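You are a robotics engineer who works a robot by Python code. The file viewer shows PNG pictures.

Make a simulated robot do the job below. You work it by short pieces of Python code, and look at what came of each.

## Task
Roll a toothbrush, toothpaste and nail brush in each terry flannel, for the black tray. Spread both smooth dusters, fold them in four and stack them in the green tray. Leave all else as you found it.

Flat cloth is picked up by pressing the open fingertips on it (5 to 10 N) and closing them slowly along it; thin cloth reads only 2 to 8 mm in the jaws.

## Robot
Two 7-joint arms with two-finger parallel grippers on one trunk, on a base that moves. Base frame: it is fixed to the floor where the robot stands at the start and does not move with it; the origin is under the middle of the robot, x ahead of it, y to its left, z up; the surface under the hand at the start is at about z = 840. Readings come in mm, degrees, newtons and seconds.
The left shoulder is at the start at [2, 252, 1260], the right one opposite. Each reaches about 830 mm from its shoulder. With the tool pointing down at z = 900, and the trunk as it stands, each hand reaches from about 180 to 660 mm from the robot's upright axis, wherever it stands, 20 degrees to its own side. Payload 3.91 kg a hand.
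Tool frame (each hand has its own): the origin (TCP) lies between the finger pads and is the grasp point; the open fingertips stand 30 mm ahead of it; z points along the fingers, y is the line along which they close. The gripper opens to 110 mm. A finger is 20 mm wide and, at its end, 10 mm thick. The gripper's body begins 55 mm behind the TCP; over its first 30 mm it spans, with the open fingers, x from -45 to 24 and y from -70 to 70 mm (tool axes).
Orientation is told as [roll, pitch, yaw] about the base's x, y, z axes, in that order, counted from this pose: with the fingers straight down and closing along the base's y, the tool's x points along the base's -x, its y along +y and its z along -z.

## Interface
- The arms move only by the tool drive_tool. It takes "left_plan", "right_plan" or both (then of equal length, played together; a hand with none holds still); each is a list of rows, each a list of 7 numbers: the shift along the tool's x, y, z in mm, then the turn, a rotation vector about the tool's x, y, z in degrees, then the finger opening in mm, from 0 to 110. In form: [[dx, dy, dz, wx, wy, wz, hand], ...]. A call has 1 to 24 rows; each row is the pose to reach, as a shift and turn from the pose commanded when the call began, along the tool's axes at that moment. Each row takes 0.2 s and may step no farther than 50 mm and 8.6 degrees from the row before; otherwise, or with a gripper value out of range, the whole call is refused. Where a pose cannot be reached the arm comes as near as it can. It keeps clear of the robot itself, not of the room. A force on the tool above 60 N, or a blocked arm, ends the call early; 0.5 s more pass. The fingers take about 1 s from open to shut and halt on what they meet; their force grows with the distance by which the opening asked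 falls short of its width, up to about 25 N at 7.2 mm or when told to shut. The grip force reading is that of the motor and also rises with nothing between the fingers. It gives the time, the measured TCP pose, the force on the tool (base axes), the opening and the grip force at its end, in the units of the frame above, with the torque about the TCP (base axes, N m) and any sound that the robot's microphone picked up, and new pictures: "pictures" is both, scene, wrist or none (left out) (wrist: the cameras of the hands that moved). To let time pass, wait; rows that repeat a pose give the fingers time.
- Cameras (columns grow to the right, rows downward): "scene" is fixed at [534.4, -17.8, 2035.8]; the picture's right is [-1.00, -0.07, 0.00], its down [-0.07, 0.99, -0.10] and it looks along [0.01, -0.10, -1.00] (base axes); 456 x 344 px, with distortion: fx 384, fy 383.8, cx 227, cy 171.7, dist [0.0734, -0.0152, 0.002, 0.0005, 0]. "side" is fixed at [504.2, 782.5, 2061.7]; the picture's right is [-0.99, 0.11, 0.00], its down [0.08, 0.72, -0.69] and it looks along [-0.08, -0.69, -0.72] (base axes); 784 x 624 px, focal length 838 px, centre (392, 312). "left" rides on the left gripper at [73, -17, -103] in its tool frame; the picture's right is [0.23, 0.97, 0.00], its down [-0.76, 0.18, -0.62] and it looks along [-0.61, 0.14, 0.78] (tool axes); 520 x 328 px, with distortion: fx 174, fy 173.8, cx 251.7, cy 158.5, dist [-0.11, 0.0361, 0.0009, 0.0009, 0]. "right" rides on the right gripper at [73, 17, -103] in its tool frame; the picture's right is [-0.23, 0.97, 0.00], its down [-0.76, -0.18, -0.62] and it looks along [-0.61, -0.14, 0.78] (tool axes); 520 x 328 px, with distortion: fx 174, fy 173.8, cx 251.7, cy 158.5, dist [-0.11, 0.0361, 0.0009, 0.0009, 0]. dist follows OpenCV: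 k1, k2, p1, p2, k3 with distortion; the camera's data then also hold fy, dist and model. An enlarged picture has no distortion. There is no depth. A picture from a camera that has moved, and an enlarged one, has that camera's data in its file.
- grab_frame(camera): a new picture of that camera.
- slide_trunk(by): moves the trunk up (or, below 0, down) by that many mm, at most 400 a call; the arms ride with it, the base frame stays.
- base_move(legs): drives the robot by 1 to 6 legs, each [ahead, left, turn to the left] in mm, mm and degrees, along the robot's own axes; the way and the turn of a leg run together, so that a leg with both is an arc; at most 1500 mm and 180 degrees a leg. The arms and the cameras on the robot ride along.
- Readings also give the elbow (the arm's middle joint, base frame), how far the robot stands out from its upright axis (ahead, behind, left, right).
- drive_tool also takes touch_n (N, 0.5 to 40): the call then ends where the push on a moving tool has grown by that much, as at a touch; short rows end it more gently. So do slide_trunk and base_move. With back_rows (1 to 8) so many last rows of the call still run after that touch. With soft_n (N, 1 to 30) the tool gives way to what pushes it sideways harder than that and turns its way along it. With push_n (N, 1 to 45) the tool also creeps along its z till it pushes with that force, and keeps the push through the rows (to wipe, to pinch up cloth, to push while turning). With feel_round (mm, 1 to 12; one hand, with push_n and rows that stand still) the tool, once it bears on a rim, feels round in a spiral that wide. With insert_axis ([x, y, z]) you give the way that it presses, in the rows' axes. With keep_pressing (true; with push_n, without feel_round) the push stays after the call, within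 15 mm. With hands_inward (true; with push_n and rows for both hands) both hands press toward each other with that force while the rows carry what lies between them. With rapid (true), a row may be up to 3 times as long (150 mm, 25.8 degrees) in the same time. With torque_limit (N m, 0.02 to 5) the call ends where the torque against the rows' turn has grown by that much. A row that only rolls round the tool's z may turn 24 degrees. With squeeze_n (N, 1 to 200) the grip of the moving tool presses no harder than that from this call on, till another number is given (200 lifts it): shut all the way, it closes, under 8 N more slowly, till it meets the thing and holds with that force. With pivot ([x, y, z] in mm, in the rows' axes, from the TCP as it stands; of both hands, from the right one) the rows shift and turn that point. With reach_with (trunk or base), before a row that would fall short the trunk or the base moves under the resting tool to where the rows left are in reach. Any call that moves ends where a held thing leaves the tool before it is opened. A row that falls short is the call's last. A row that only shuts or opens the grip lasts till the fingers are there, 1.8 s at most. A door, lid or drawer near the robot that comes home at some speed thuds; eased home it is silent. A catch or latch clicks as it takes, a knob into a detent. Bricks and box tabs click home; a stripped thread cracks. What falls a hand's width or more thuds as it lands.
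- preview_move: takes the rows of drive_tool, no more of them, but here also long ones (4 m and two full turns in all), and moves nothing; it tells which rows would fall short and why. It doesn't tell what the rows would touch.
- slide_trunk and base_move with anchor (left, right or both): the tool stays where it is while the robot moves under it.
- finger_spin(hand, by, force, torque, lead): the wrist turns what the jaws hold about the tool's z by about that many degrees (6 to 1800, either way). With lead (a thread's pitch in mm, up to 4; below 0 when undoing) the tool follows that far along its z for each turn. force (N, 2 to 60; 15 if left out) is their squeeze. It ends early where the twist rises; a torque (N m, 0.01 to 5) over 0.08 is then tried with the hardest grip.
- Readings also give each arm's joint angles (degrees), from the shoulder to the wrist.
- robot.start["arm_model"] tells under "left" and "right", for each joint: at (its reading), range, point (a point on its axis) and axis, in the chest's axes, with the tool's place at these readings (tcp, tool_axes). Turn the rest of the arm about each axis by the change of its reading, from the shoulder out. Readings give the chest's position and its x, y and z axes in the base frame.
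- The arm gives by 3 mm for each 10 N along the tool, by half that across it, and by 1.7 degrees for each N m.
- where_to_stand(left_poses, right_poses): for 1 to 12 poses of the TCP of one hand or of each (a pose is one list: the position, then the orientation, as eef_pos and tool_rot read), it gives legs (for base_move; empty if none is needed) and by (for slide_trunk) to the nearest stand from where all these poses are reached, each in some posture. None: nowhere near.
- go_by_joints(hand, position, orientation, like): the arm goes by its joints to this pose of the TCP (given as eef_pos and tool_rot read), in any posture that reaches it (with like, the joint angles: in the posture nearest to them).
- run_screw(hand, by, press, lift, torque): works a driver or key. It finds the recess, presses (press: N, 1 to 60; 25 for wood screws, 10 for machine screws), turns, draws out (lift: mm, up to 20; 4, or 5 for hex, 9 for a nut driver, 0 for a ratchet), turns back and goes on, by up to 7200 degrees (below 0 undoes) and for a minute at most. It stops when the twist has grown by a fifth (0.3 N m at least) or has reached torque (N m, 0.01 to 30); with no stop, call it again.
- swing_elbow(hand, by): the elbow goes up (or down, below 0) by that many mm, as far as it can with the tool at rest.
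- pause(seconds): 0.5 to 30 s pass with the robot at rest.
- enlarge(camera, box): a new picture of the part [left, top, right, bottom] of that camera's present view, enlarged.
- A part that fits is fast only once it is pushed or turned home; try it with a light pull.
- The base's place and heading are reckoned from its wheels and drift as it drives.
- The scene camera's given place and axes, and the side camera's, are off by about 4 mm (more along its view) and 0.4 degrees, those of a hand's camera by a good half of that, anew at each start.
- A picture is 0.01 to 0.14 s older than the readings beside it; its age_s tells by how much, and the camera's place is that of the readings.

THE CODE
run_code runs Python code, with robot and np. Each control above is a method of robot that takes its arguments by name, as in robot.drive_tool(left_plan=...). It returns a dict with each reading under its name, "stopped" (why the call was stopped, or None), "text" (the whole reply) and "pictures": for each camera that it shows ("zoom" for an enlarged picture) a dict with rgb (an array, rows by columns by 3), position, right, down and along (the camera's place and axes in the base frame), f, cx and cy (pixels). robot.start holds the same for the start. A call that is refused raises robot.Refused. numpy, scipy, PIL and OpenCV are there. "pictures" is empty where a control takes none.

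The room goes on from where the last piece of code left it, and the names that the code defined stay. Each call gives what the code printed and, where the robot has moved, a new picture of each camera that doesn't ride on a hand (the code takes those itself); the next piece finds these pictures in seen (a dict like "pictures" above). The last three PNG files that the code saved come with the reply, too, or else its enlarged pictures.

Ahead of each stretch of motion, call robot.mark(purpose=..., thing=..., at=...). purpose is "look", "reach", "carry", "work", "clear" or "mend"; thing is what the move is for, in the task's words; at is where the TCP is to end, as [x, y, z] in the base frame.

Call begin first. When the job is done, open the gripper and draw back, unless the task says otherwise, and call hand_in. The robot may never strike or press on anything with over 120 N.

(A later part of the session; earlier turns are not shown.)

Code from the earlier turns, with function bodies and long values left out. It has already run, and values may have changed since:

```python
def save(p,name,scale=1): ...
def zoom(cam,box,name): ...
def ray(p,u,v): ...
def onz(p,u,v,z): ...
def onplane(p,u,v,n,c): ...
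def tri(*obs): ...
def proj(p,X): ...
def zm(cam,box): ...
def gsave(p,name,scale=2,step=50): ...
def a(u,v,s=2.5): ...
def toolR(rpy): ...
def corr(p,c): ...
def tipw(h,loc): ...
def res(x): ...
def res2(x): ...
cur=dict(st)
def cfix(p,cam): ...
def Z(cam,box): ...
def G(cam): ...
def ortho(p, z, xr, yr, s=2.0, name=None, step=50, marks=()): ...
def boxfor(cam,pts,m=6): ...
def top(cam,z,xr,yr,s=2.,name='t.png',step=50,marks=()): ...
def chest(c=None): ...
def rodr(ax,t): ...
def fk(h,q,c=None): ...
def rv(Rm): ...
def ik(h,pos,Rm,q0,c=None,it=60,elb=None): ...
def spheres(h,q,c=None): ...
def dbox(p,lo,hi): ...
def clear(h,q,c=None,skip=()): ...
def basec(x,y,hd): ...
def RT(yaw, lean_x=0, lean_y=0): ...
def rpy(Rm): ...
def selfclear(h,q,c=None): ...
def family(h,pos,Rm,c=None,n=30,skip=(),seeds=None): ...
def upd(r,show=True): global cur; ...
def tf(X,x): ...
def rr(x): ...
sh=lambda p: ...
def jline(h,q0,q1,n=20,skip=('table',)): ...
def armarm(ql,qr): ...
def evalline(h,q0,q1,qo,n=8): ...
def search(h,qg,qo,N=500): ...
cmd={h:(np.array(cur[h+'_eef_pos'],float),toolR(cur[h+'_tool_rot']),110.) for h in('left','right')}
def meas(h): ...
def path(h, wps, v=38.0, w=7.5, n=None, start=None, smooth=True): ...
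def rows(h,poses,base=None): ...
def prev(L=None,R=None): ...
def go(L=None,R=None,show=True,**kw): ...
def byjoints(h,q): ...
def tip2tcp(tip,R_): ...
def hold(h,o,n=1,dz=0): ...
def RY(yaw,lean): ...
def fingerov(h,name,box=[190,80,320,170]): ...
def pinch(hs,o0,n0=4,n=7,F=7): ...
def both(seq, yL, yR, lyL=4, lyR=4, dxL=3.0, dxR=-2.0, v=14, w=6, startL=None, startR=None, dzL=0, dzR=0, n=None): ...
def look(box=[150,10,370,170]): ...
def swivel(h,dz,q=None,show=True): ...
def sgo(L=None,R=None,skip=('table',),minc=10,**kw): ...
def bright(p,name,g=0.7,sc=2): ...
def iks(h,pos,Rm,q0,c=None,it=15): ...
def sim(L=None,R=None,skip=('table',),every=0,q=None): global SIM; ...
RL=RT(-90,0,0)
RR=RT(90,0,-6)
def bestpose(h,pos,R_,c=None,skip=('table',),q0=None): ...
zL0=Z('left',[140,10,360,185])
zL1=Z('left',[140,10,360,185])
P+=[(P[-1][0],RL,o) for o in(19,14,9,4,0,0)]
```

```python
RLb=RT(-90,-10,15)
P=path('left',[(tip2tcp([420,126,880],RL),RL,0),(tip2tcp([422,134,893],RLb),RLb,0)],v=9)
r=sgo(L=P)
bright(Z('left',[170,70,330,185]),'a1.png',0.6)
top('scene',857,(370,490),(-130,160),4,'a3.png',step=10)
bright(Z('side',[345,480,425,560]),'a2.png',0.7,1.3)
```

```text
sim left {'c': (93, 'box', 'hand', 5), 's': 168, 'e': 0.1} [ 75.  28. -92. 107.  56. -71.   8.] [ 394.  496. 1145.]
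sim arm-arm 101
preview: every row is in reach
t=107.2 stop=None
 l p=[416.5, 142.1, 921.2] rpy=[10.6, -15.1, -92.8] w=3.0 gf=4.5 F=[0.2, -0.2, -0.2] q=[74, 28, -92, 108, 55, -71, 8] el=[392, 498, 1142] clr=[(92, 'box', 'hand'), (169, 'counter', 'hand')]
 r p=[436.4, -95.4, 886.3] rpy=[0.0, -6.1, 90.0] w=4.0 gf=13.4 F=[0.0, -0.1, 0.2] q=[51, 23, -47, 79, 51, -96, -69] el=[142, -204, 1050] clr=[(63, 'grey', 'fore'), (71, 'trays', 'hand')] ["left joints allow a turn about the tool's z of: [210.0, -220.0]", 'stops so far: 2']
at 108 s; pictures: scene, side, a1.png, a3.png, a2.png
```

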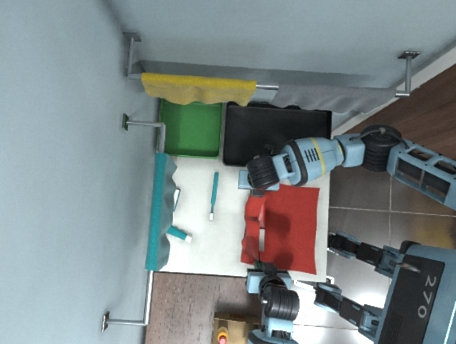

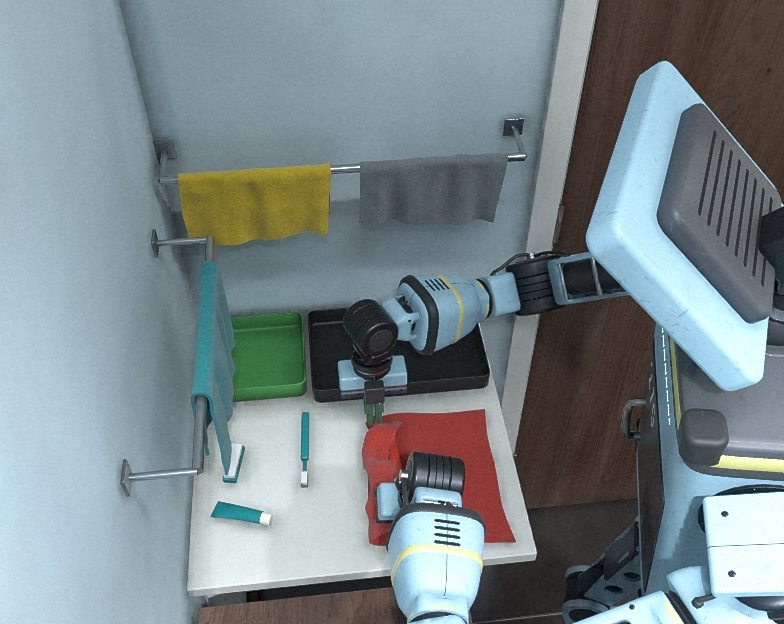

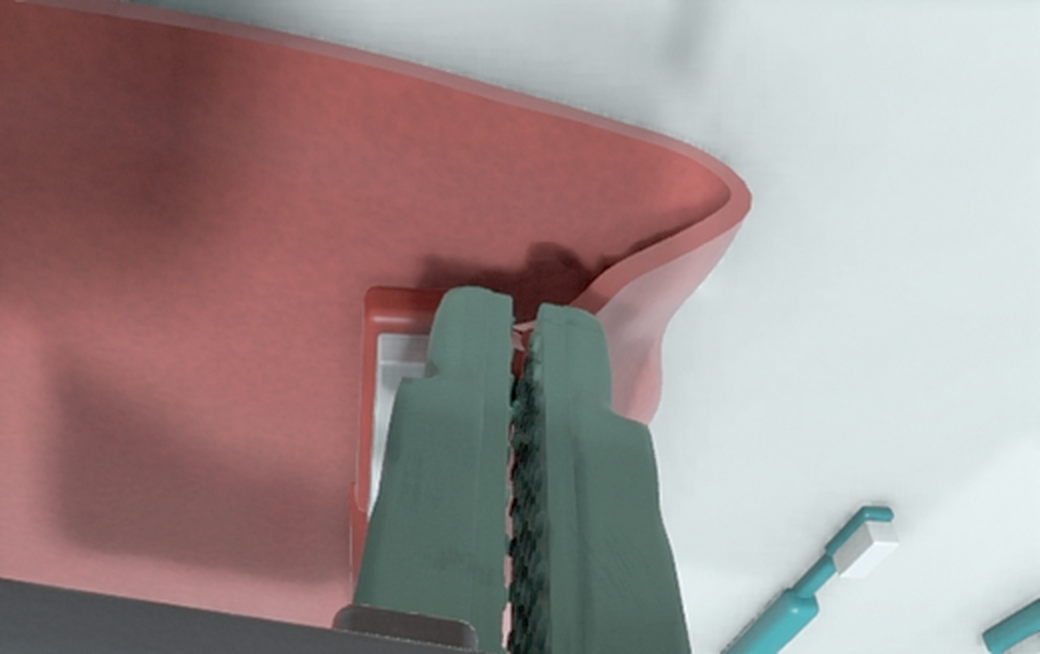

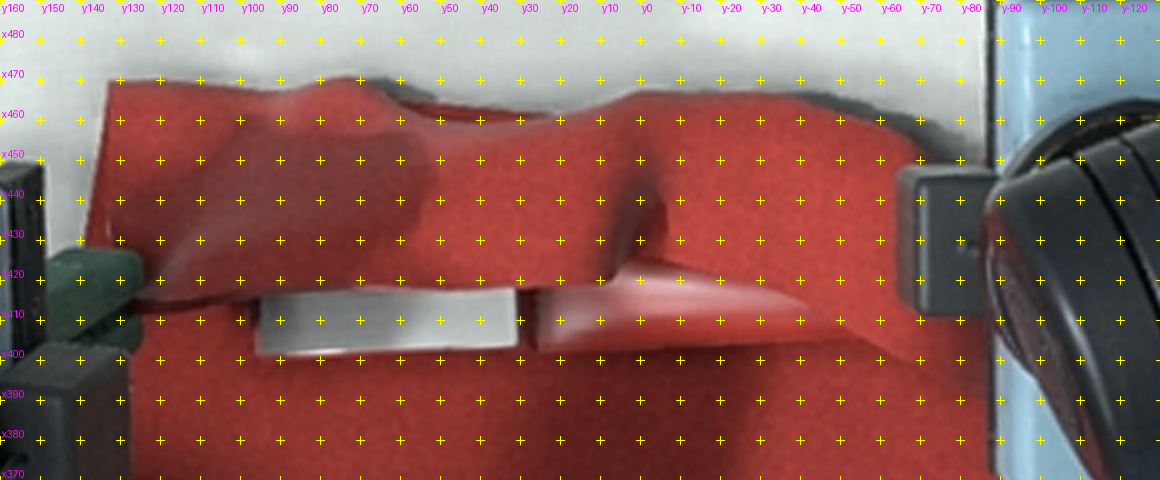

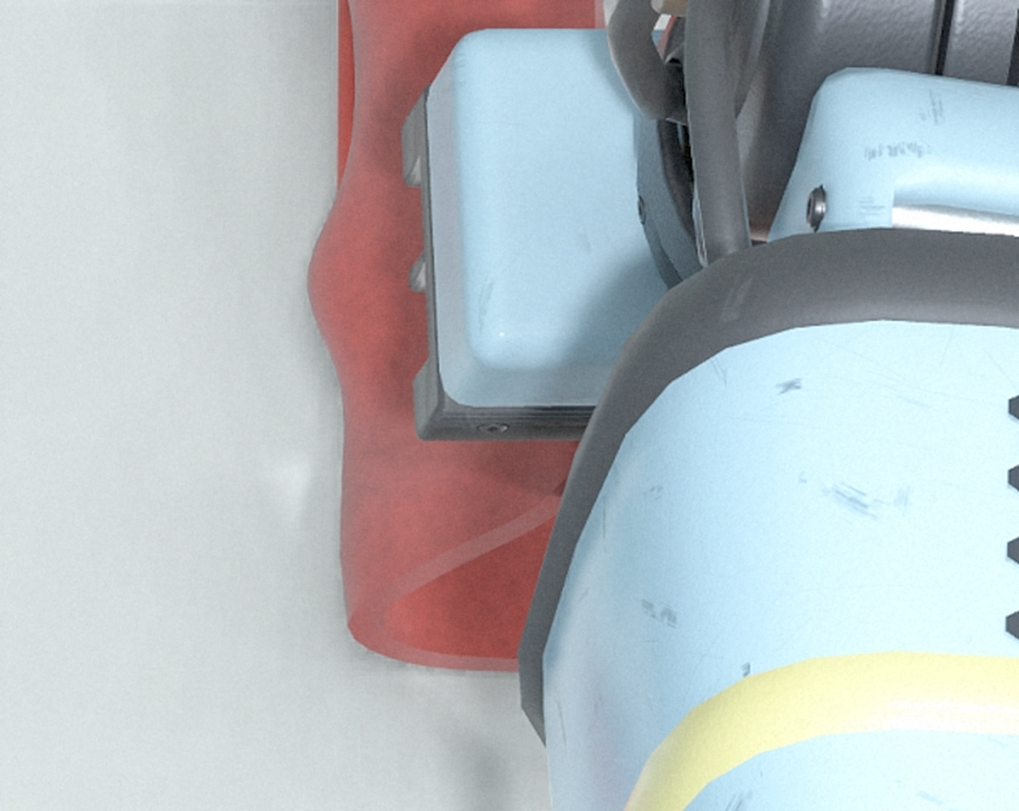

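```python
robot.mark(purpose='mend',thing='red flannel: open the flap to free the toothbrush',at=[535,138,885])
PL=path('left',[(tip2tcp([455,136,908],RL),RL,0),(tip2tcp([500,138,895],RL),RL,0),(tip2tcp([532,139,862],RL),RL,0)],n=12)
PR=path('right',[(tip2tcp([448,-94,874],RR),RR,0),(tip2tcp([468,-94,874],RR),RR,0),(tip2tcp([484,-94,858],RR),RR,0)],n=12)
r=sgo(PL,PR)
top('scene',850,(370,590),(-130,160),4,'a1.png',step=10)
bright(Z('left',[130,60,330,190]),'a2.png',0.7)
bright(Z('right',[190,60,390,190]),'a3.png',0.6)
```

```text
sim left {'c': (45, 'teal', 'wrist', 11), 's': 164, 'e': 0} [ 78.  13. -90.  64.  75. -78. -21.] [ 398.  407. 1153.]
sim right {'c': (54, 'grey', 'up', 7), 's': 158, 'e': 0.1} [ 58.  16. -48.  64.  50. -93. -74.] [ 181. -178. 1072.]
sim arm-arm 119
preview: every row is in reach
t=110.5 stop=None
 l p=[531.7, 139.4, 892.4] rpy=[0.0, -0.1, -90.0] w=3.0 gf=4.4 F=[-0.6, -0.6, 0.3] q=[78, 13, -90, 65, 75, -78, -21] el=[398, 409, 1153] clr=[(46, 'teal', 'wrist'), (106, 'box', 'hand')]
 r p=[484.3, -97.5, 888.4] rpy=[0.1, -6.1, 90.1] w=4.0 gf=14.0 F=[-0.3, 0.5, 0.0] q=[58, 16, -48, 64, 50, -93, -74] el=[182, -178, 1072] clr=[(58, 'grey', 'up'), (72, 'trays', 'hand')] ["left joints allow a turn about the tool's z of: [150.0, -200.0]", "right joints allow a turn about the tool's z of: [280.0, -100.0]", 'stops so far: 2']
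at 111 s; pictures: scene, side, a1.png, a2.png, a3.png
```

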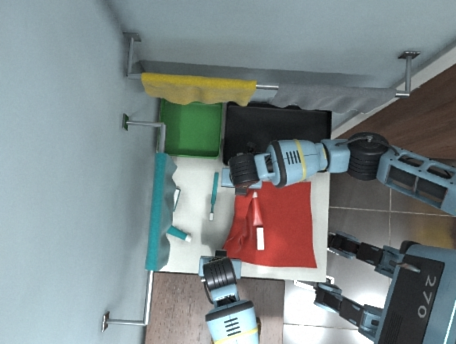

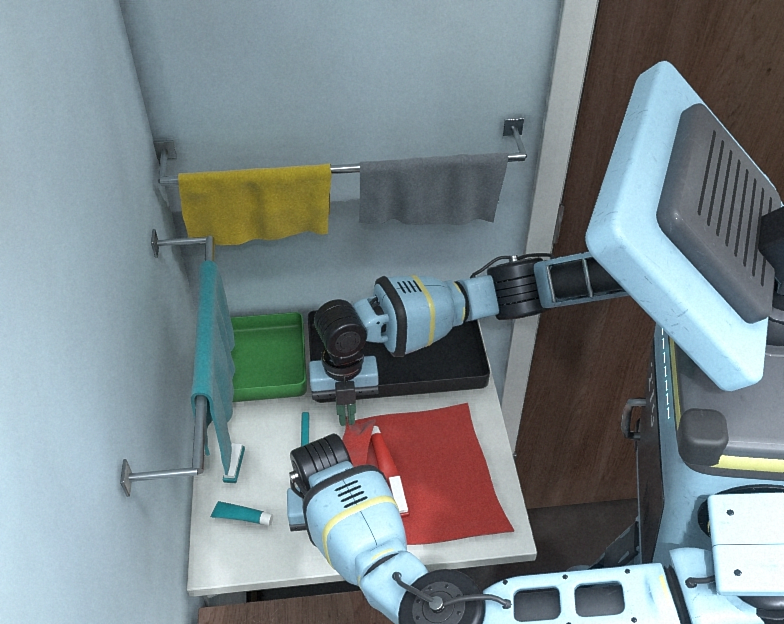

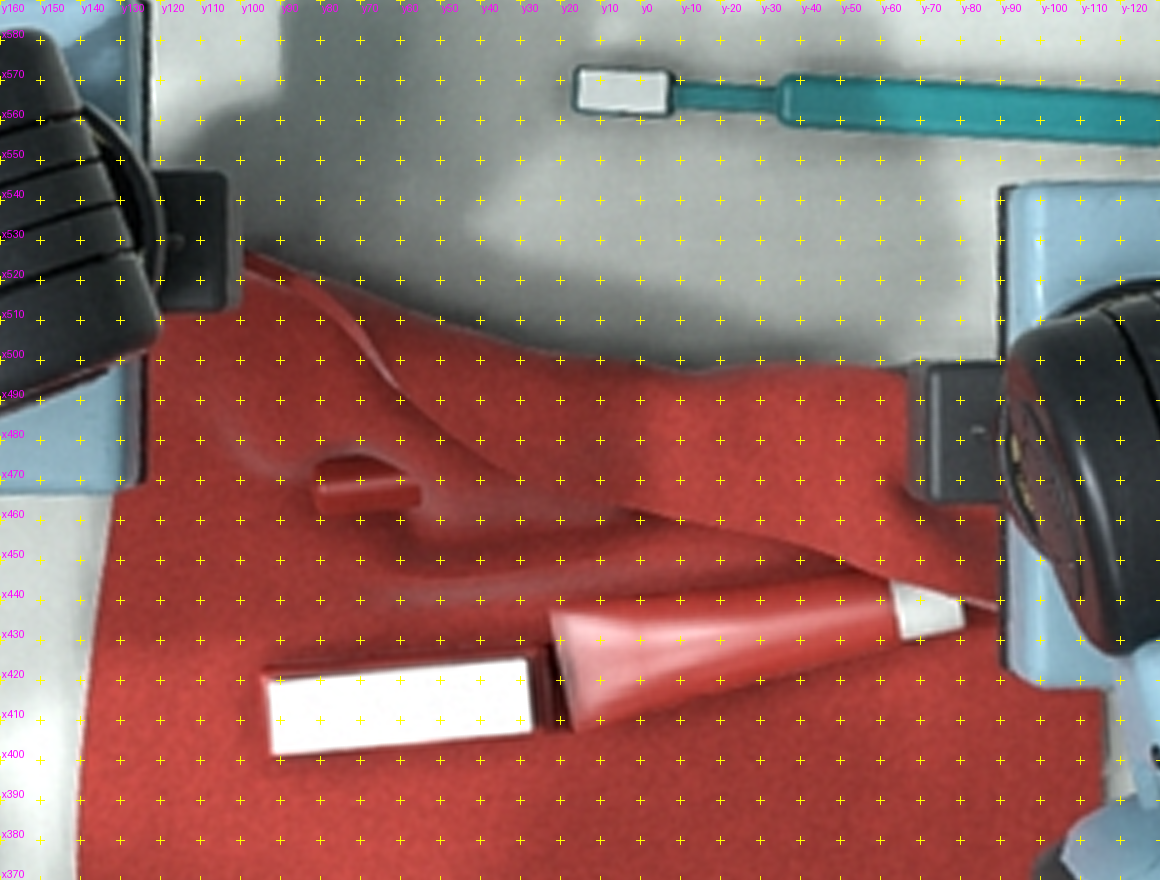

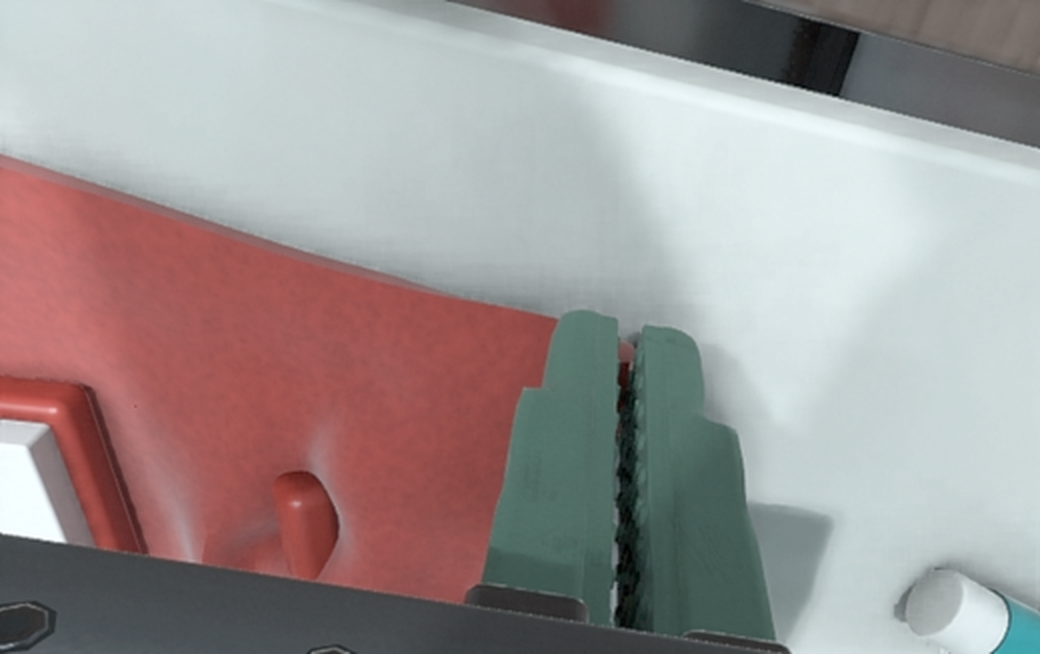

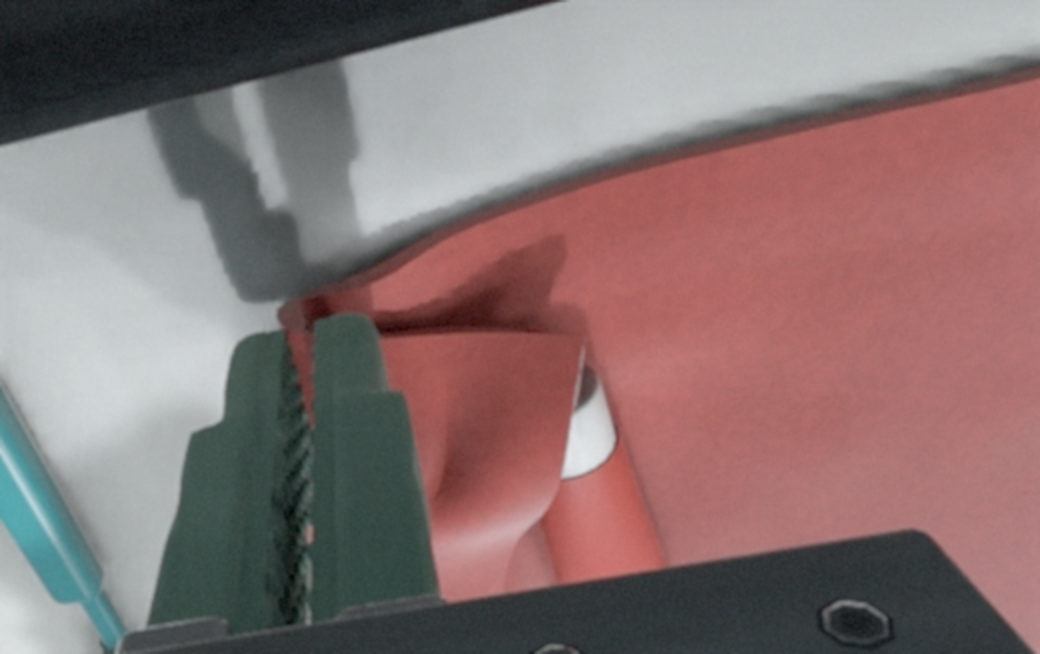

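```python
pl=cmd['left'][0]; pr=cmd['right'][0]
PL=[(pl+[3,0,-5],RL,0),(pl+[6,0,-10],RL,0),(pl+[6,0,-10],RL,14),(pl+[6,0,-10],RL,22)]
PL+=path('left',[(pl+[0,-10,15],RL,28),(tip2tcp([470,82,885],RL),RL,28)],start=PL[-1],n=5)
PR=[(pr,RR,0),(pr,RR,0),(pr,RR,16),(pr,RR,26)]
PR+=path('right',[(pr+[15,0,15],RR,26),(tip2tcp([505,-80,900],RR),RR,20)],start=PR[-1],n=5)
r=sgo(PL,PR)
top('scene',850,(370,590),(-130,160),4,'a1.png',step=10)
zL0=Z('left',[150,40,330,170]); bright(zL0,'a2.png',0.7)
bright(Z('right',[190,60,390,190]),'a3.png',0.6)
```

```text
sim left {'c': (39, 'teal', 'wrist', 1), 's': 152, 'e': 0.1} [ 79.   8. -91.  71.  74. -82.  -9.] [ 393.  376. 1157.]
sim right {'c': (53, 'grey', 'up', 7), 's': 156, 'e': 0.2} [ 63.  13. -48.  61.  51. -97. -73.] [ 204. -166. 1094.]
sim arm-arm 53
preview: every row is in reach
t=113.5 stop=None
 l p=[469.9, 82.7, 914.5] rpy=[0.0, 0.0, -90.0] w=27.0 gf=0.0 F=[-0.6, -0.3, -0.1] q=[79, 8, -91, 71, 74, -81, -9] el=[393, 377, 1158] clr=[(107, 'teal', 'wrist'), (151, 'brail', 'wrist')]
 r p=[505.3, -83.2, 930.6] rpy=[0.1, -6.2, 90.1] w=20.0 gf=0.1 F=[0.1, 0.4, 0.1] q=[63, 13, -48, 61, 51, -97, -74] el=[204, -165, 1095] clr=[(53, 'grey', 'up'), (71, 'teal', 'wrist')] ["left joints allow a turn about the tool's z of: [160.0, -210.0]", "right joints allow a turn about the tool's z of: [270.0, -100.0]", 'stops so far: 2']
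at 113 s; pictures: scene, side, a1.png, a2.png, a3.png
```

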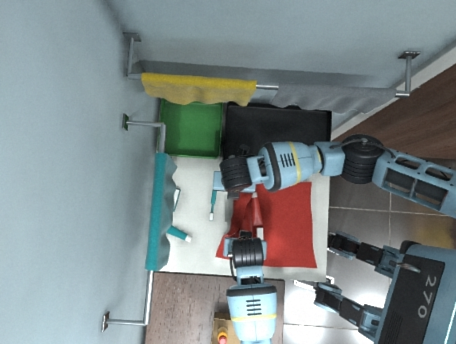

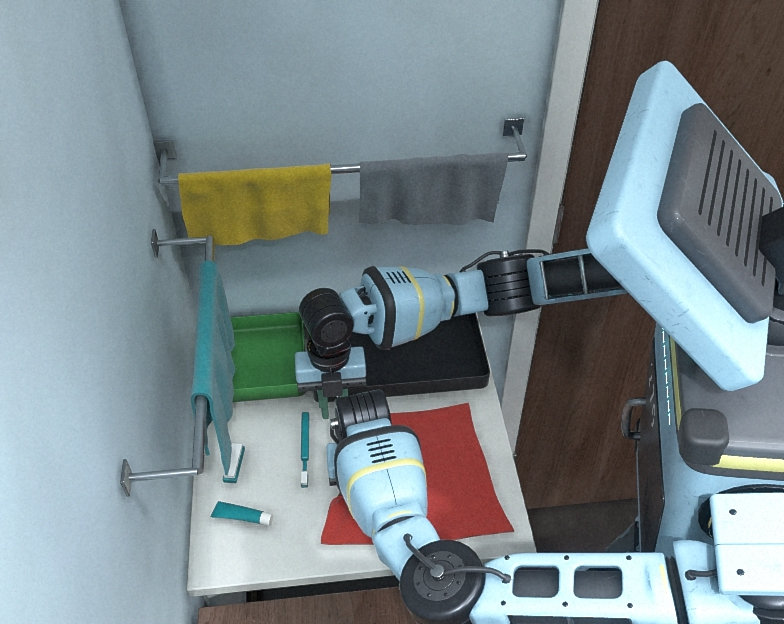

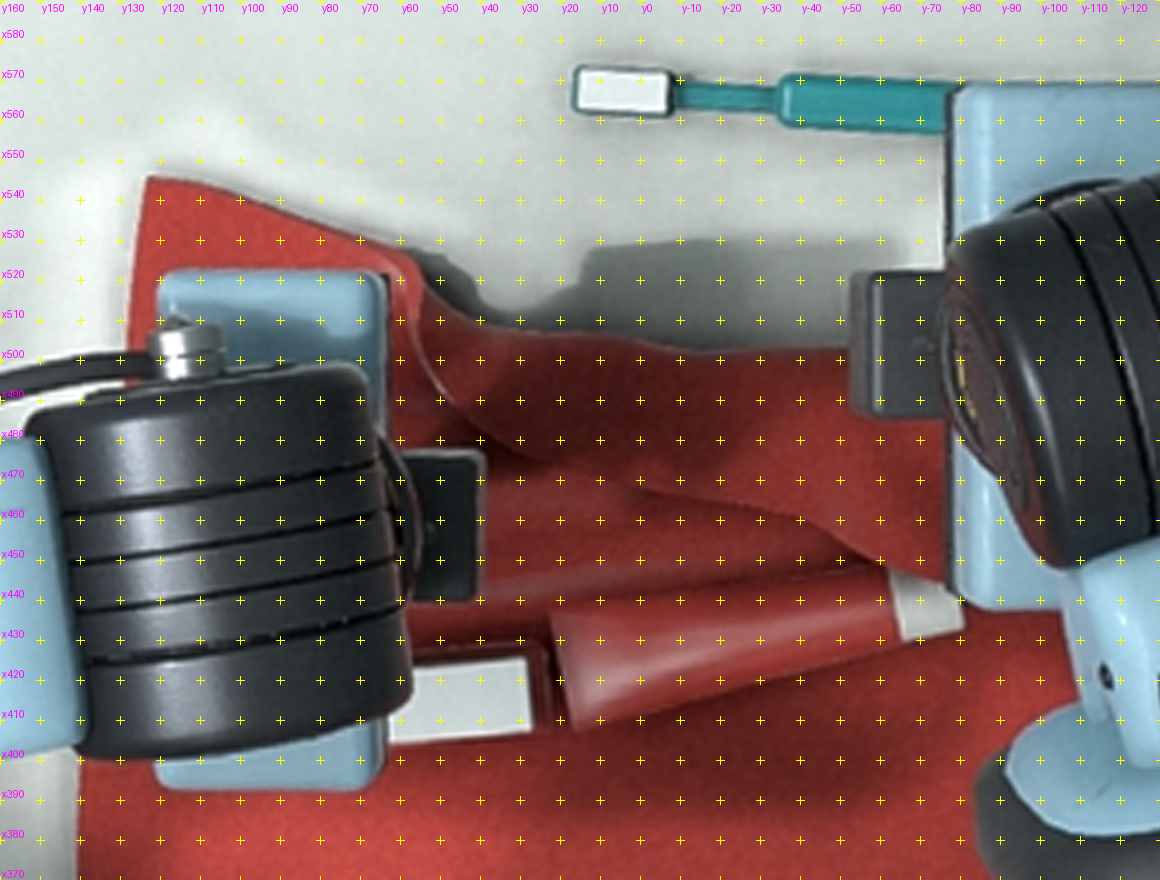

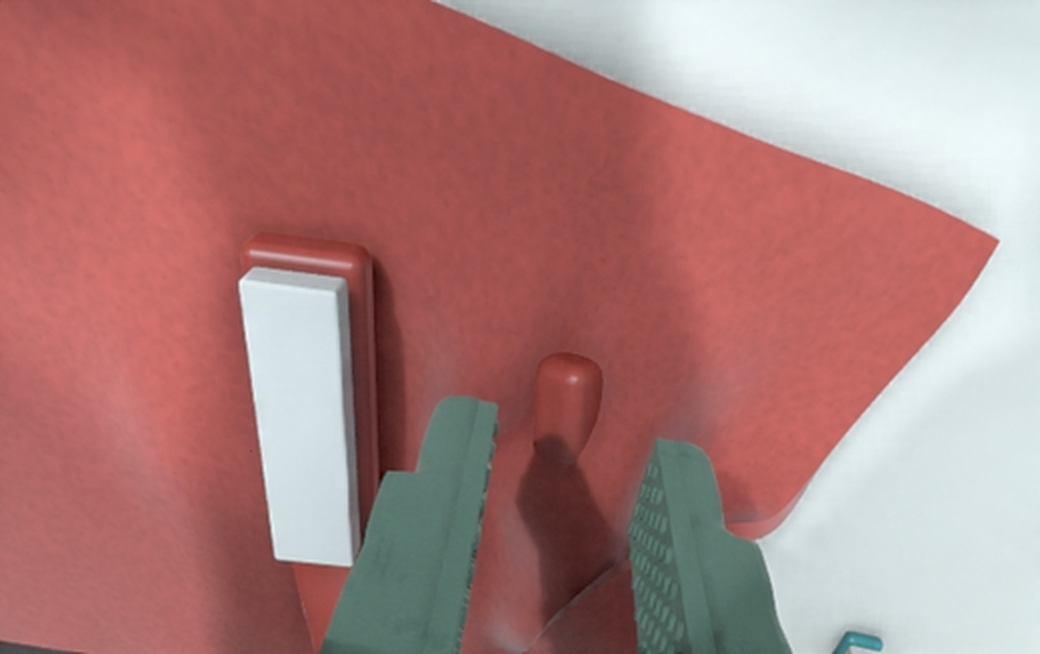

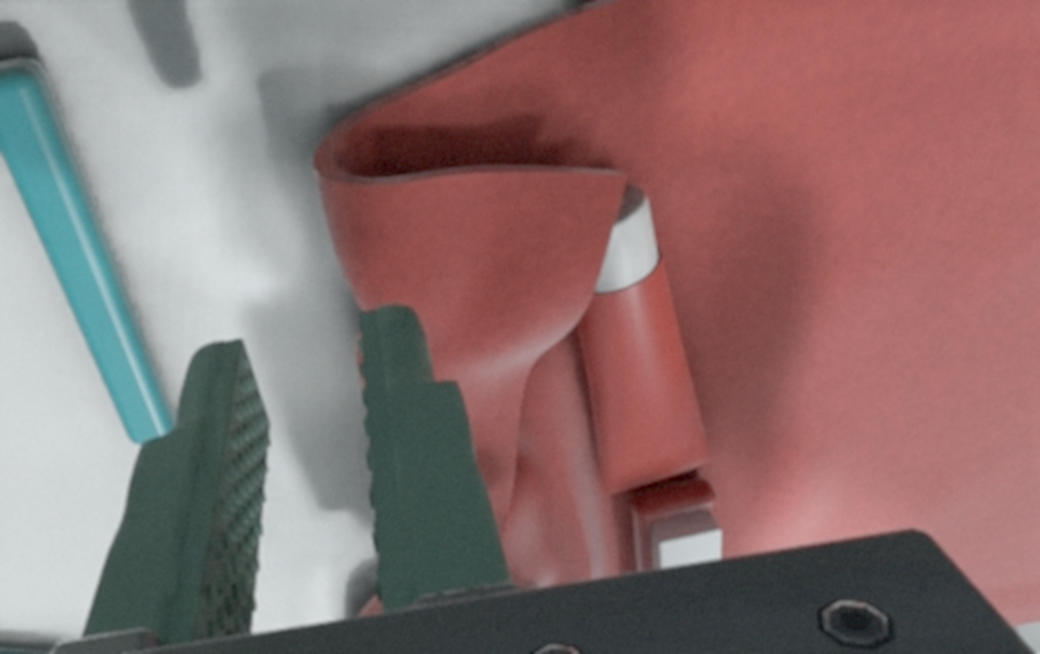

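```python
for z in(850,855,860): print(z,onz(zL0,*a(570,372,2),z).round(1),onz(zL0,*a(562,460,2),z).round(1))
robot.mark(purpose='mend',thing='red toothbrush: draw it out of the flannel',at=[470,80,880])
PL=path('left',[(tip2tcp([470,80,866],RL),RL,26)],n=7)
PR=path('right',[(tip2tcp([420,-98,895],RR),RR,0),(tip2tcp([405,-100,870],RR),RR,0),(tip2tcp([405,-100,850],RR),RR,0)],n=7)
r=sgo(PL,PR)
zL1=Z('left',[170,60,330,170]); bright(zL1,'a2.png',0.7)
```

```text
850 [468.8  86.7 850. ] [471.6  65.4 850. ]
855 [468.4  88.7 855. ] [471.1  68.1 855. ]
860 [467.9  90.8 860. ] [470.6  70.8 860. ]
sim left {'c': (107, 'teal', 'wrist', 0), 's': 148, 'e': 0} [ 77.   6. -92.  69.  73. -80. -10.] [ 389.  371. 1149.]
sim right {'c': (42, 'grey', 'fore', 3), 's': 161, 'e': 0} [ 47.  27. -46.  87.  51. -97. -67.] [ 114. -221. 1040.]
sim arm-arm 54
preview: every row is in reach
t=115.3 stop=None
 l p=[470.0, 80.6, 895.9] rpy=[0.0, -0.1, -90.0] w=27.0 gf=0.1 F=[-0.2, -0.1, 0.3] q=[77, 7, -91, 69, 73, -80, -10] el=[389, 372, 1149] clr=[(107, 'teal', 'wrist'), (152, 'box', 'hand')]
 r p=[405.3, -103.3, 880.3] rpy=[-0.3, -5.9, 90.1] w=0.0 gf=4.6 F=[-0.1, 0.3, 0.2] q=[47, 27, -46, 87, 51, -97, -67] el=[113, -221, 1040] clr=[(59, 'frame', 'up'), (59, 'grey', 'fore')] ["left joints allow a turn about the tool's z of: [160.0, -210.0]", "right joints allow a turn about the tool's z of: [250.0, -110.0]", 'stops so far: 2']
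at 115 s; pictures: scene, side, a2.png
```

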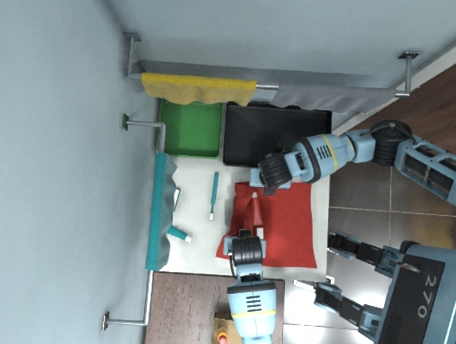

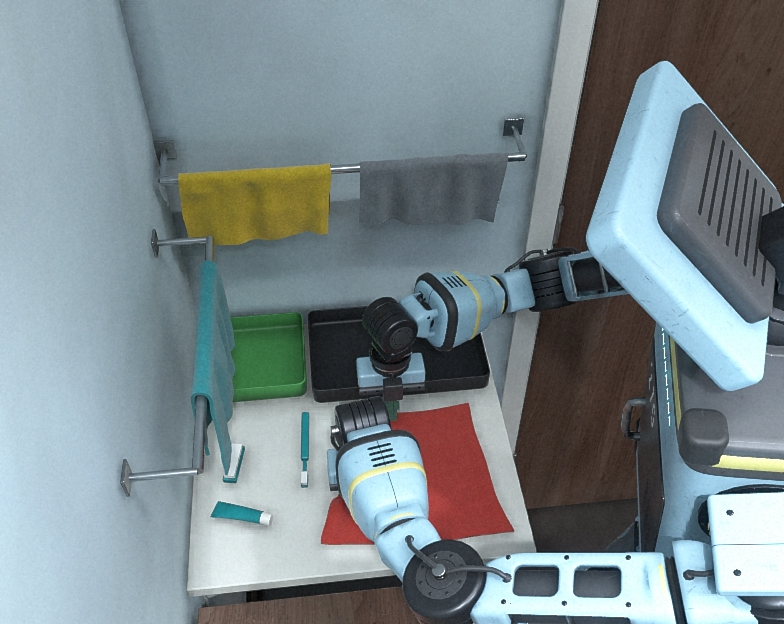

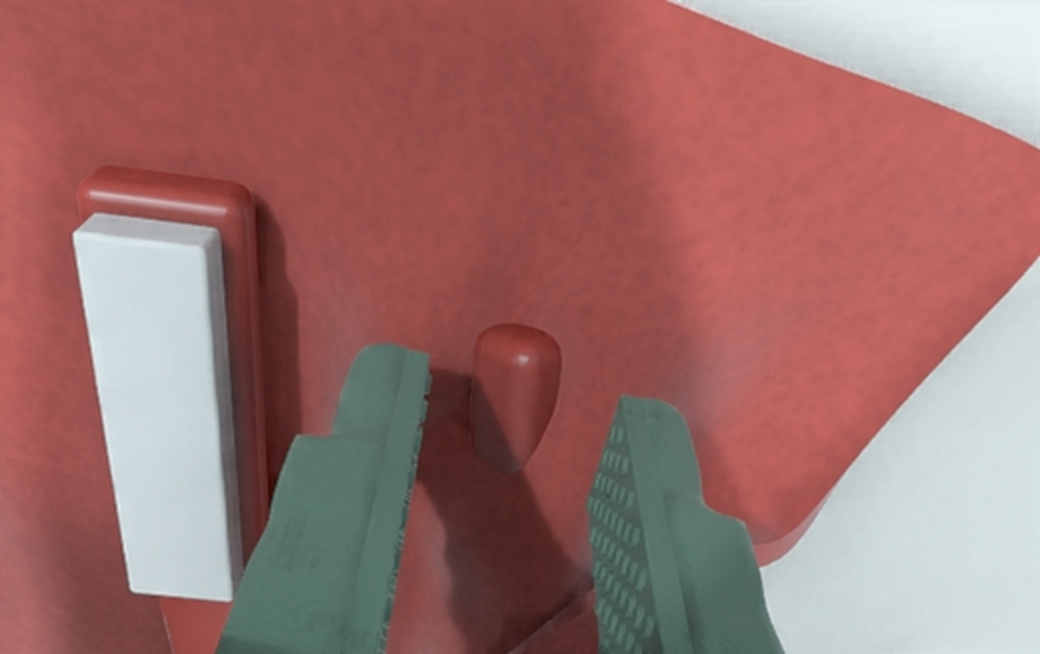

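```python
print(tri((zL0,*a(572,376,2)),(zL1,*a(522,359,2))),tri((zL0,*a(562,462,2)),(zL1,*a(512,470,2))),tri((zL0,*a(240,283,2)),(zL1,*a(74,235,2))))
r=go(R=hold('right',0,4),push_n=6,keep_pressing=True)
RLc=RT(-87,0,0)
P=path('left',[(tip2tcp([468.5,86,849],RLc),RLc,22)],v=6)
r=go(L=P)
bright(Z('left',[190,70,310,150]),'a2.png',0.7)
```

```text
(array([467.8,  93.3, 867.8]), [0.0, 0.0]) (array([470.1,  74.6, 867.7]), [0.3, 0.3]) (array([405. ,  96. , 864.8]), [0.1, 0.1])
t=116.3 stop=None
 l p=[469.8, 80.9, 896.1] rpy=[0.0, -0.1, -90.0] w=27.0 gf=0.0 F=[-0.1, -0.1, 0.3] q=[77, 7, -91, 69, 73, -80, -10] el=[389, 372, 1149] clr=[(107, 'teal', 'wrist'), (152, 'box', 'hand')]
 r p=[404.9, -102.6, 873.6] rpy=[-0.3, -5.9, 90.1] w=0.0 gf=3.7 F=[-1.0, 0.5, 5.4] q=[46, 27, -46, 86, 51, -96, -67] el=[112, -219, 1038] clr=[(57, 'trays', 'hand'), (61, 'frame', 'up')] ["right joints allow a turn about the tool's z of: [250.0, -110.0]", 'stops so far: 2']
t=117.8 stop=None
 l p=[468.1, 86.1, 879.9] rpy=[0.0, -0.2, -87.2] w=21.5 gf=1.1 F=[-0.7, -0.4, 3.5] q=[76, 7, -92, 68, 72, -78, -8] el=[386, 376, 1140] clr=[(108, 'teal', 'wrist'), (138, 'box', 'hand')]
 r p=[404.9, -102.5, 873.5] rpy=[-0.3, -5.9, 90.1] w=0.0 gf=4.5 F=[-1.1, 0.3, 6.8] q=[46, 27, -46, 86, 51, -96, -67] el=[113, -219, 1038] clr=[(56, 'trays', 'hand'), (61, 'frame', 'up')] ["left joints allow a turn about the tool's z of: [160.0, -210.0]", 'stops so far: 2']
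at 118 s; pictures: scene, side, a2.png
```

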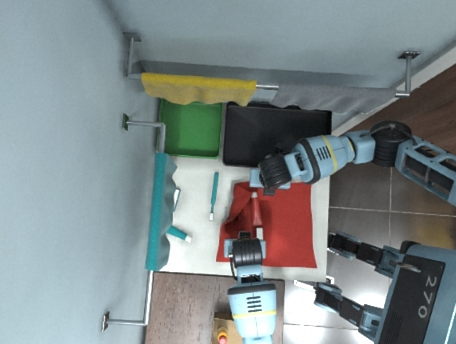

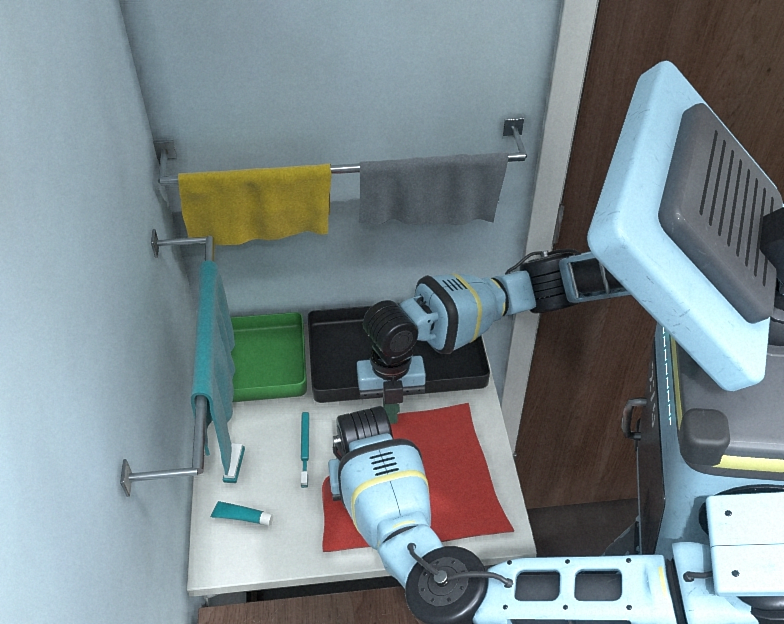

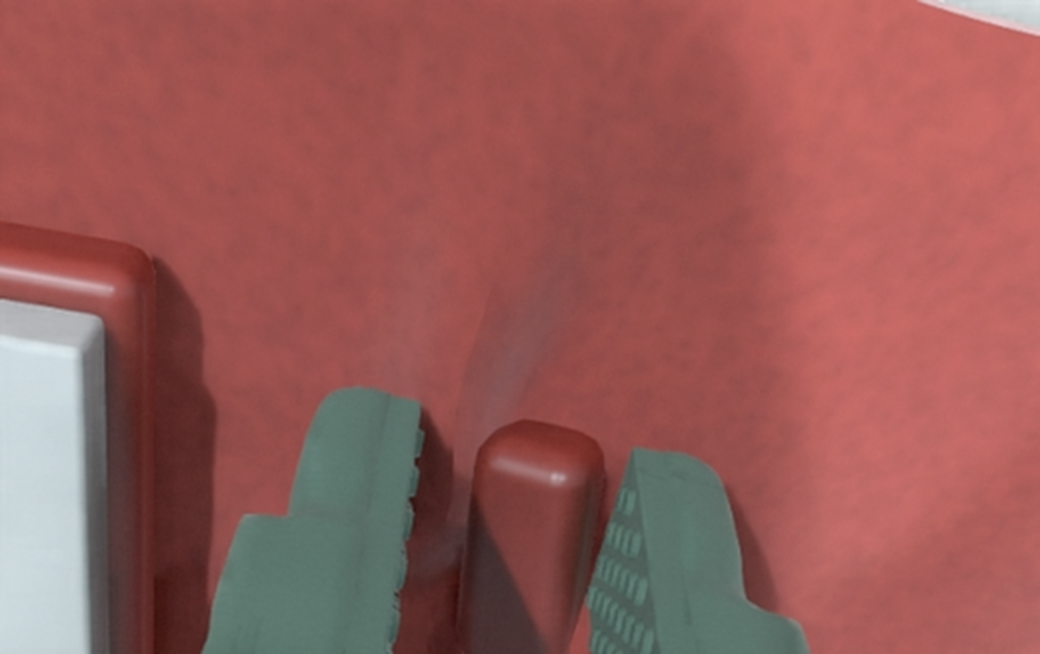

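```python
p,R_,_=cmd['left']
r=go(L=[(p+[1,0,2],R_,18),(p+[1.5,0,3],R_,0)],squeeze_n=20,show=False); r=go(L=hold('left',0,1))
p,R_,_=cmd['left']
if 8<cur['left_width']<18:
    r=go(L=path('left',[(p+[-2,30,6],R_,0)],v=6),touch_n=10)
bright(Z('left',[170,60,330,185]),'a2.png',0.7)
top('scene',850,(370,590),(-130,160),4,'a1.png',step=10)
```

```text
t=119.3 stop=stopped in row 1 (left hand): the held thing left the tool; the commanded pose is now the measured one
 l p=[469.5, 86.4, 882.0] rpy=[0.0, 0.0, -86.9] w=0.0 gf=15.5 F=[-0.2, -0.3, 0.0] q=[76, 7, -92, 68, 72, -79, -8] el=[387, 375, 1141] clr=[(108, 'teal', 'wrist'), (141, 'box', 'hand')]
 r p=[404.9, -102.5, 873.7] rpy=[-0.3, -5.9, 90.1] w=0.0 gf=4.4 F=[-0.7, 0.3, 5.1] q=[46, 27, -46, 86, 51, -96, -67] el=[113, -220, 1038] clr=[(57, 'trays', 'hand'), (61, 'frame', 'up')] ["left joints allow a turn about the tool's z of: [160.0, -210.0]", 'stops so far: 2', 'stopped in row 1 (left hand): the held thing left the tool; the commanded pose is now the measured one']
at 120 s; pictures: scene, side, a2.png, a1.png
```

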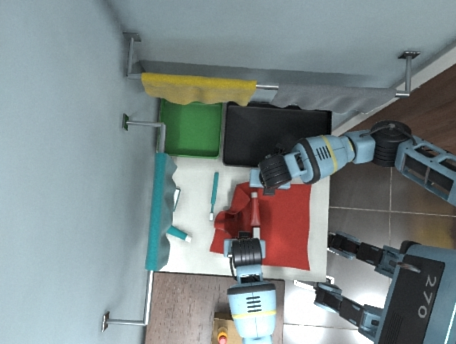

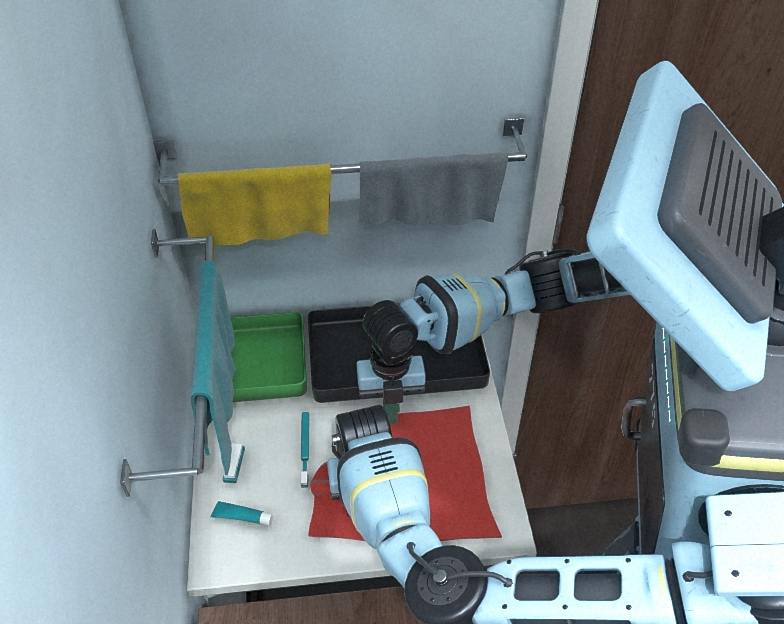

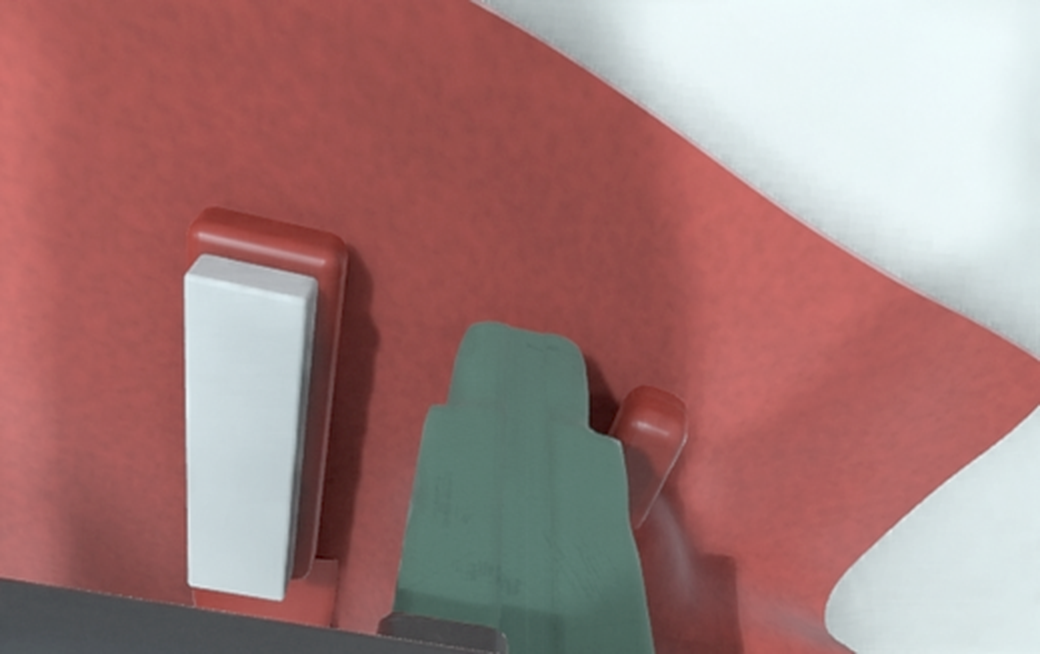

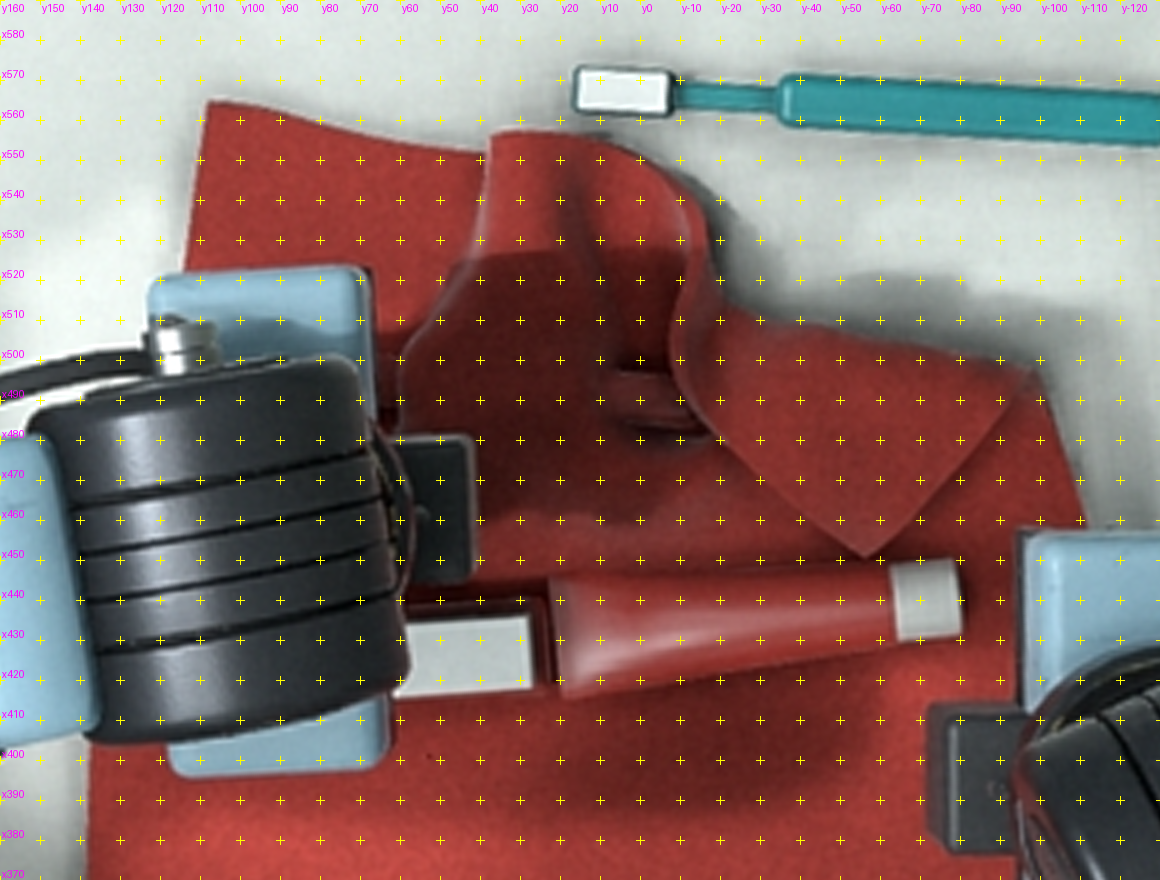

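```python
P=path('left',[(tip2tcp([474,88,870],RL),RL,8),(tip2tcp([488,80,884],RL),RL,34)],v=14)
r=sgo(L=P)
zL0=Z('left',[150,40,340,185]); bright(zL0,'a2.png',0.7)
top('scene',850,(370,590),(-130,160),4,'a1.png',step=10)
bright(Z('right',[90,60,290,190]),'a3.png',0.6)
```

```text
sim left {'c': (89, 'teal', 'wrist', 2), 's': 149, 'e': 0.2} [ 79.   6. -90.  66.  75. -81. -13.] [ 391.  368. 1159.]
sim arm-arm 86
preview: every row is in reach
t=121.8 stop=None
 l p=[488.5, 79.4, 914.7] rpy=[0.0, 0.0, -90.1] w=34.0 gf=0.1 F=[-0.2, -0.1, -0.1] q=[79, 6, -90, 66, 74, -82, -13] el=[391, 367, 1158] clr=[(89, 'teal', 'wrist'), (135, 'brail', 'wrist')]
 r p=[405.0, -102.6, 873.5] rpy=[-0.3, -5.9, 90.1] w=0.0 gf=4.3 F=[-1.1, 0.2, 6.4] q=[46, 27, -46, 86, 51, -96, -67] el=[113, -219, 1038] clr=[(57, 'trays', 'hand'), (61, 'frame', 'up')] ["left joints allow a turn about the tool's z of: [160.0, -190.0]", 'stops so far: 2']
at 122 s; pictures: scene, side, a2.png, a1.png, a3.png
```

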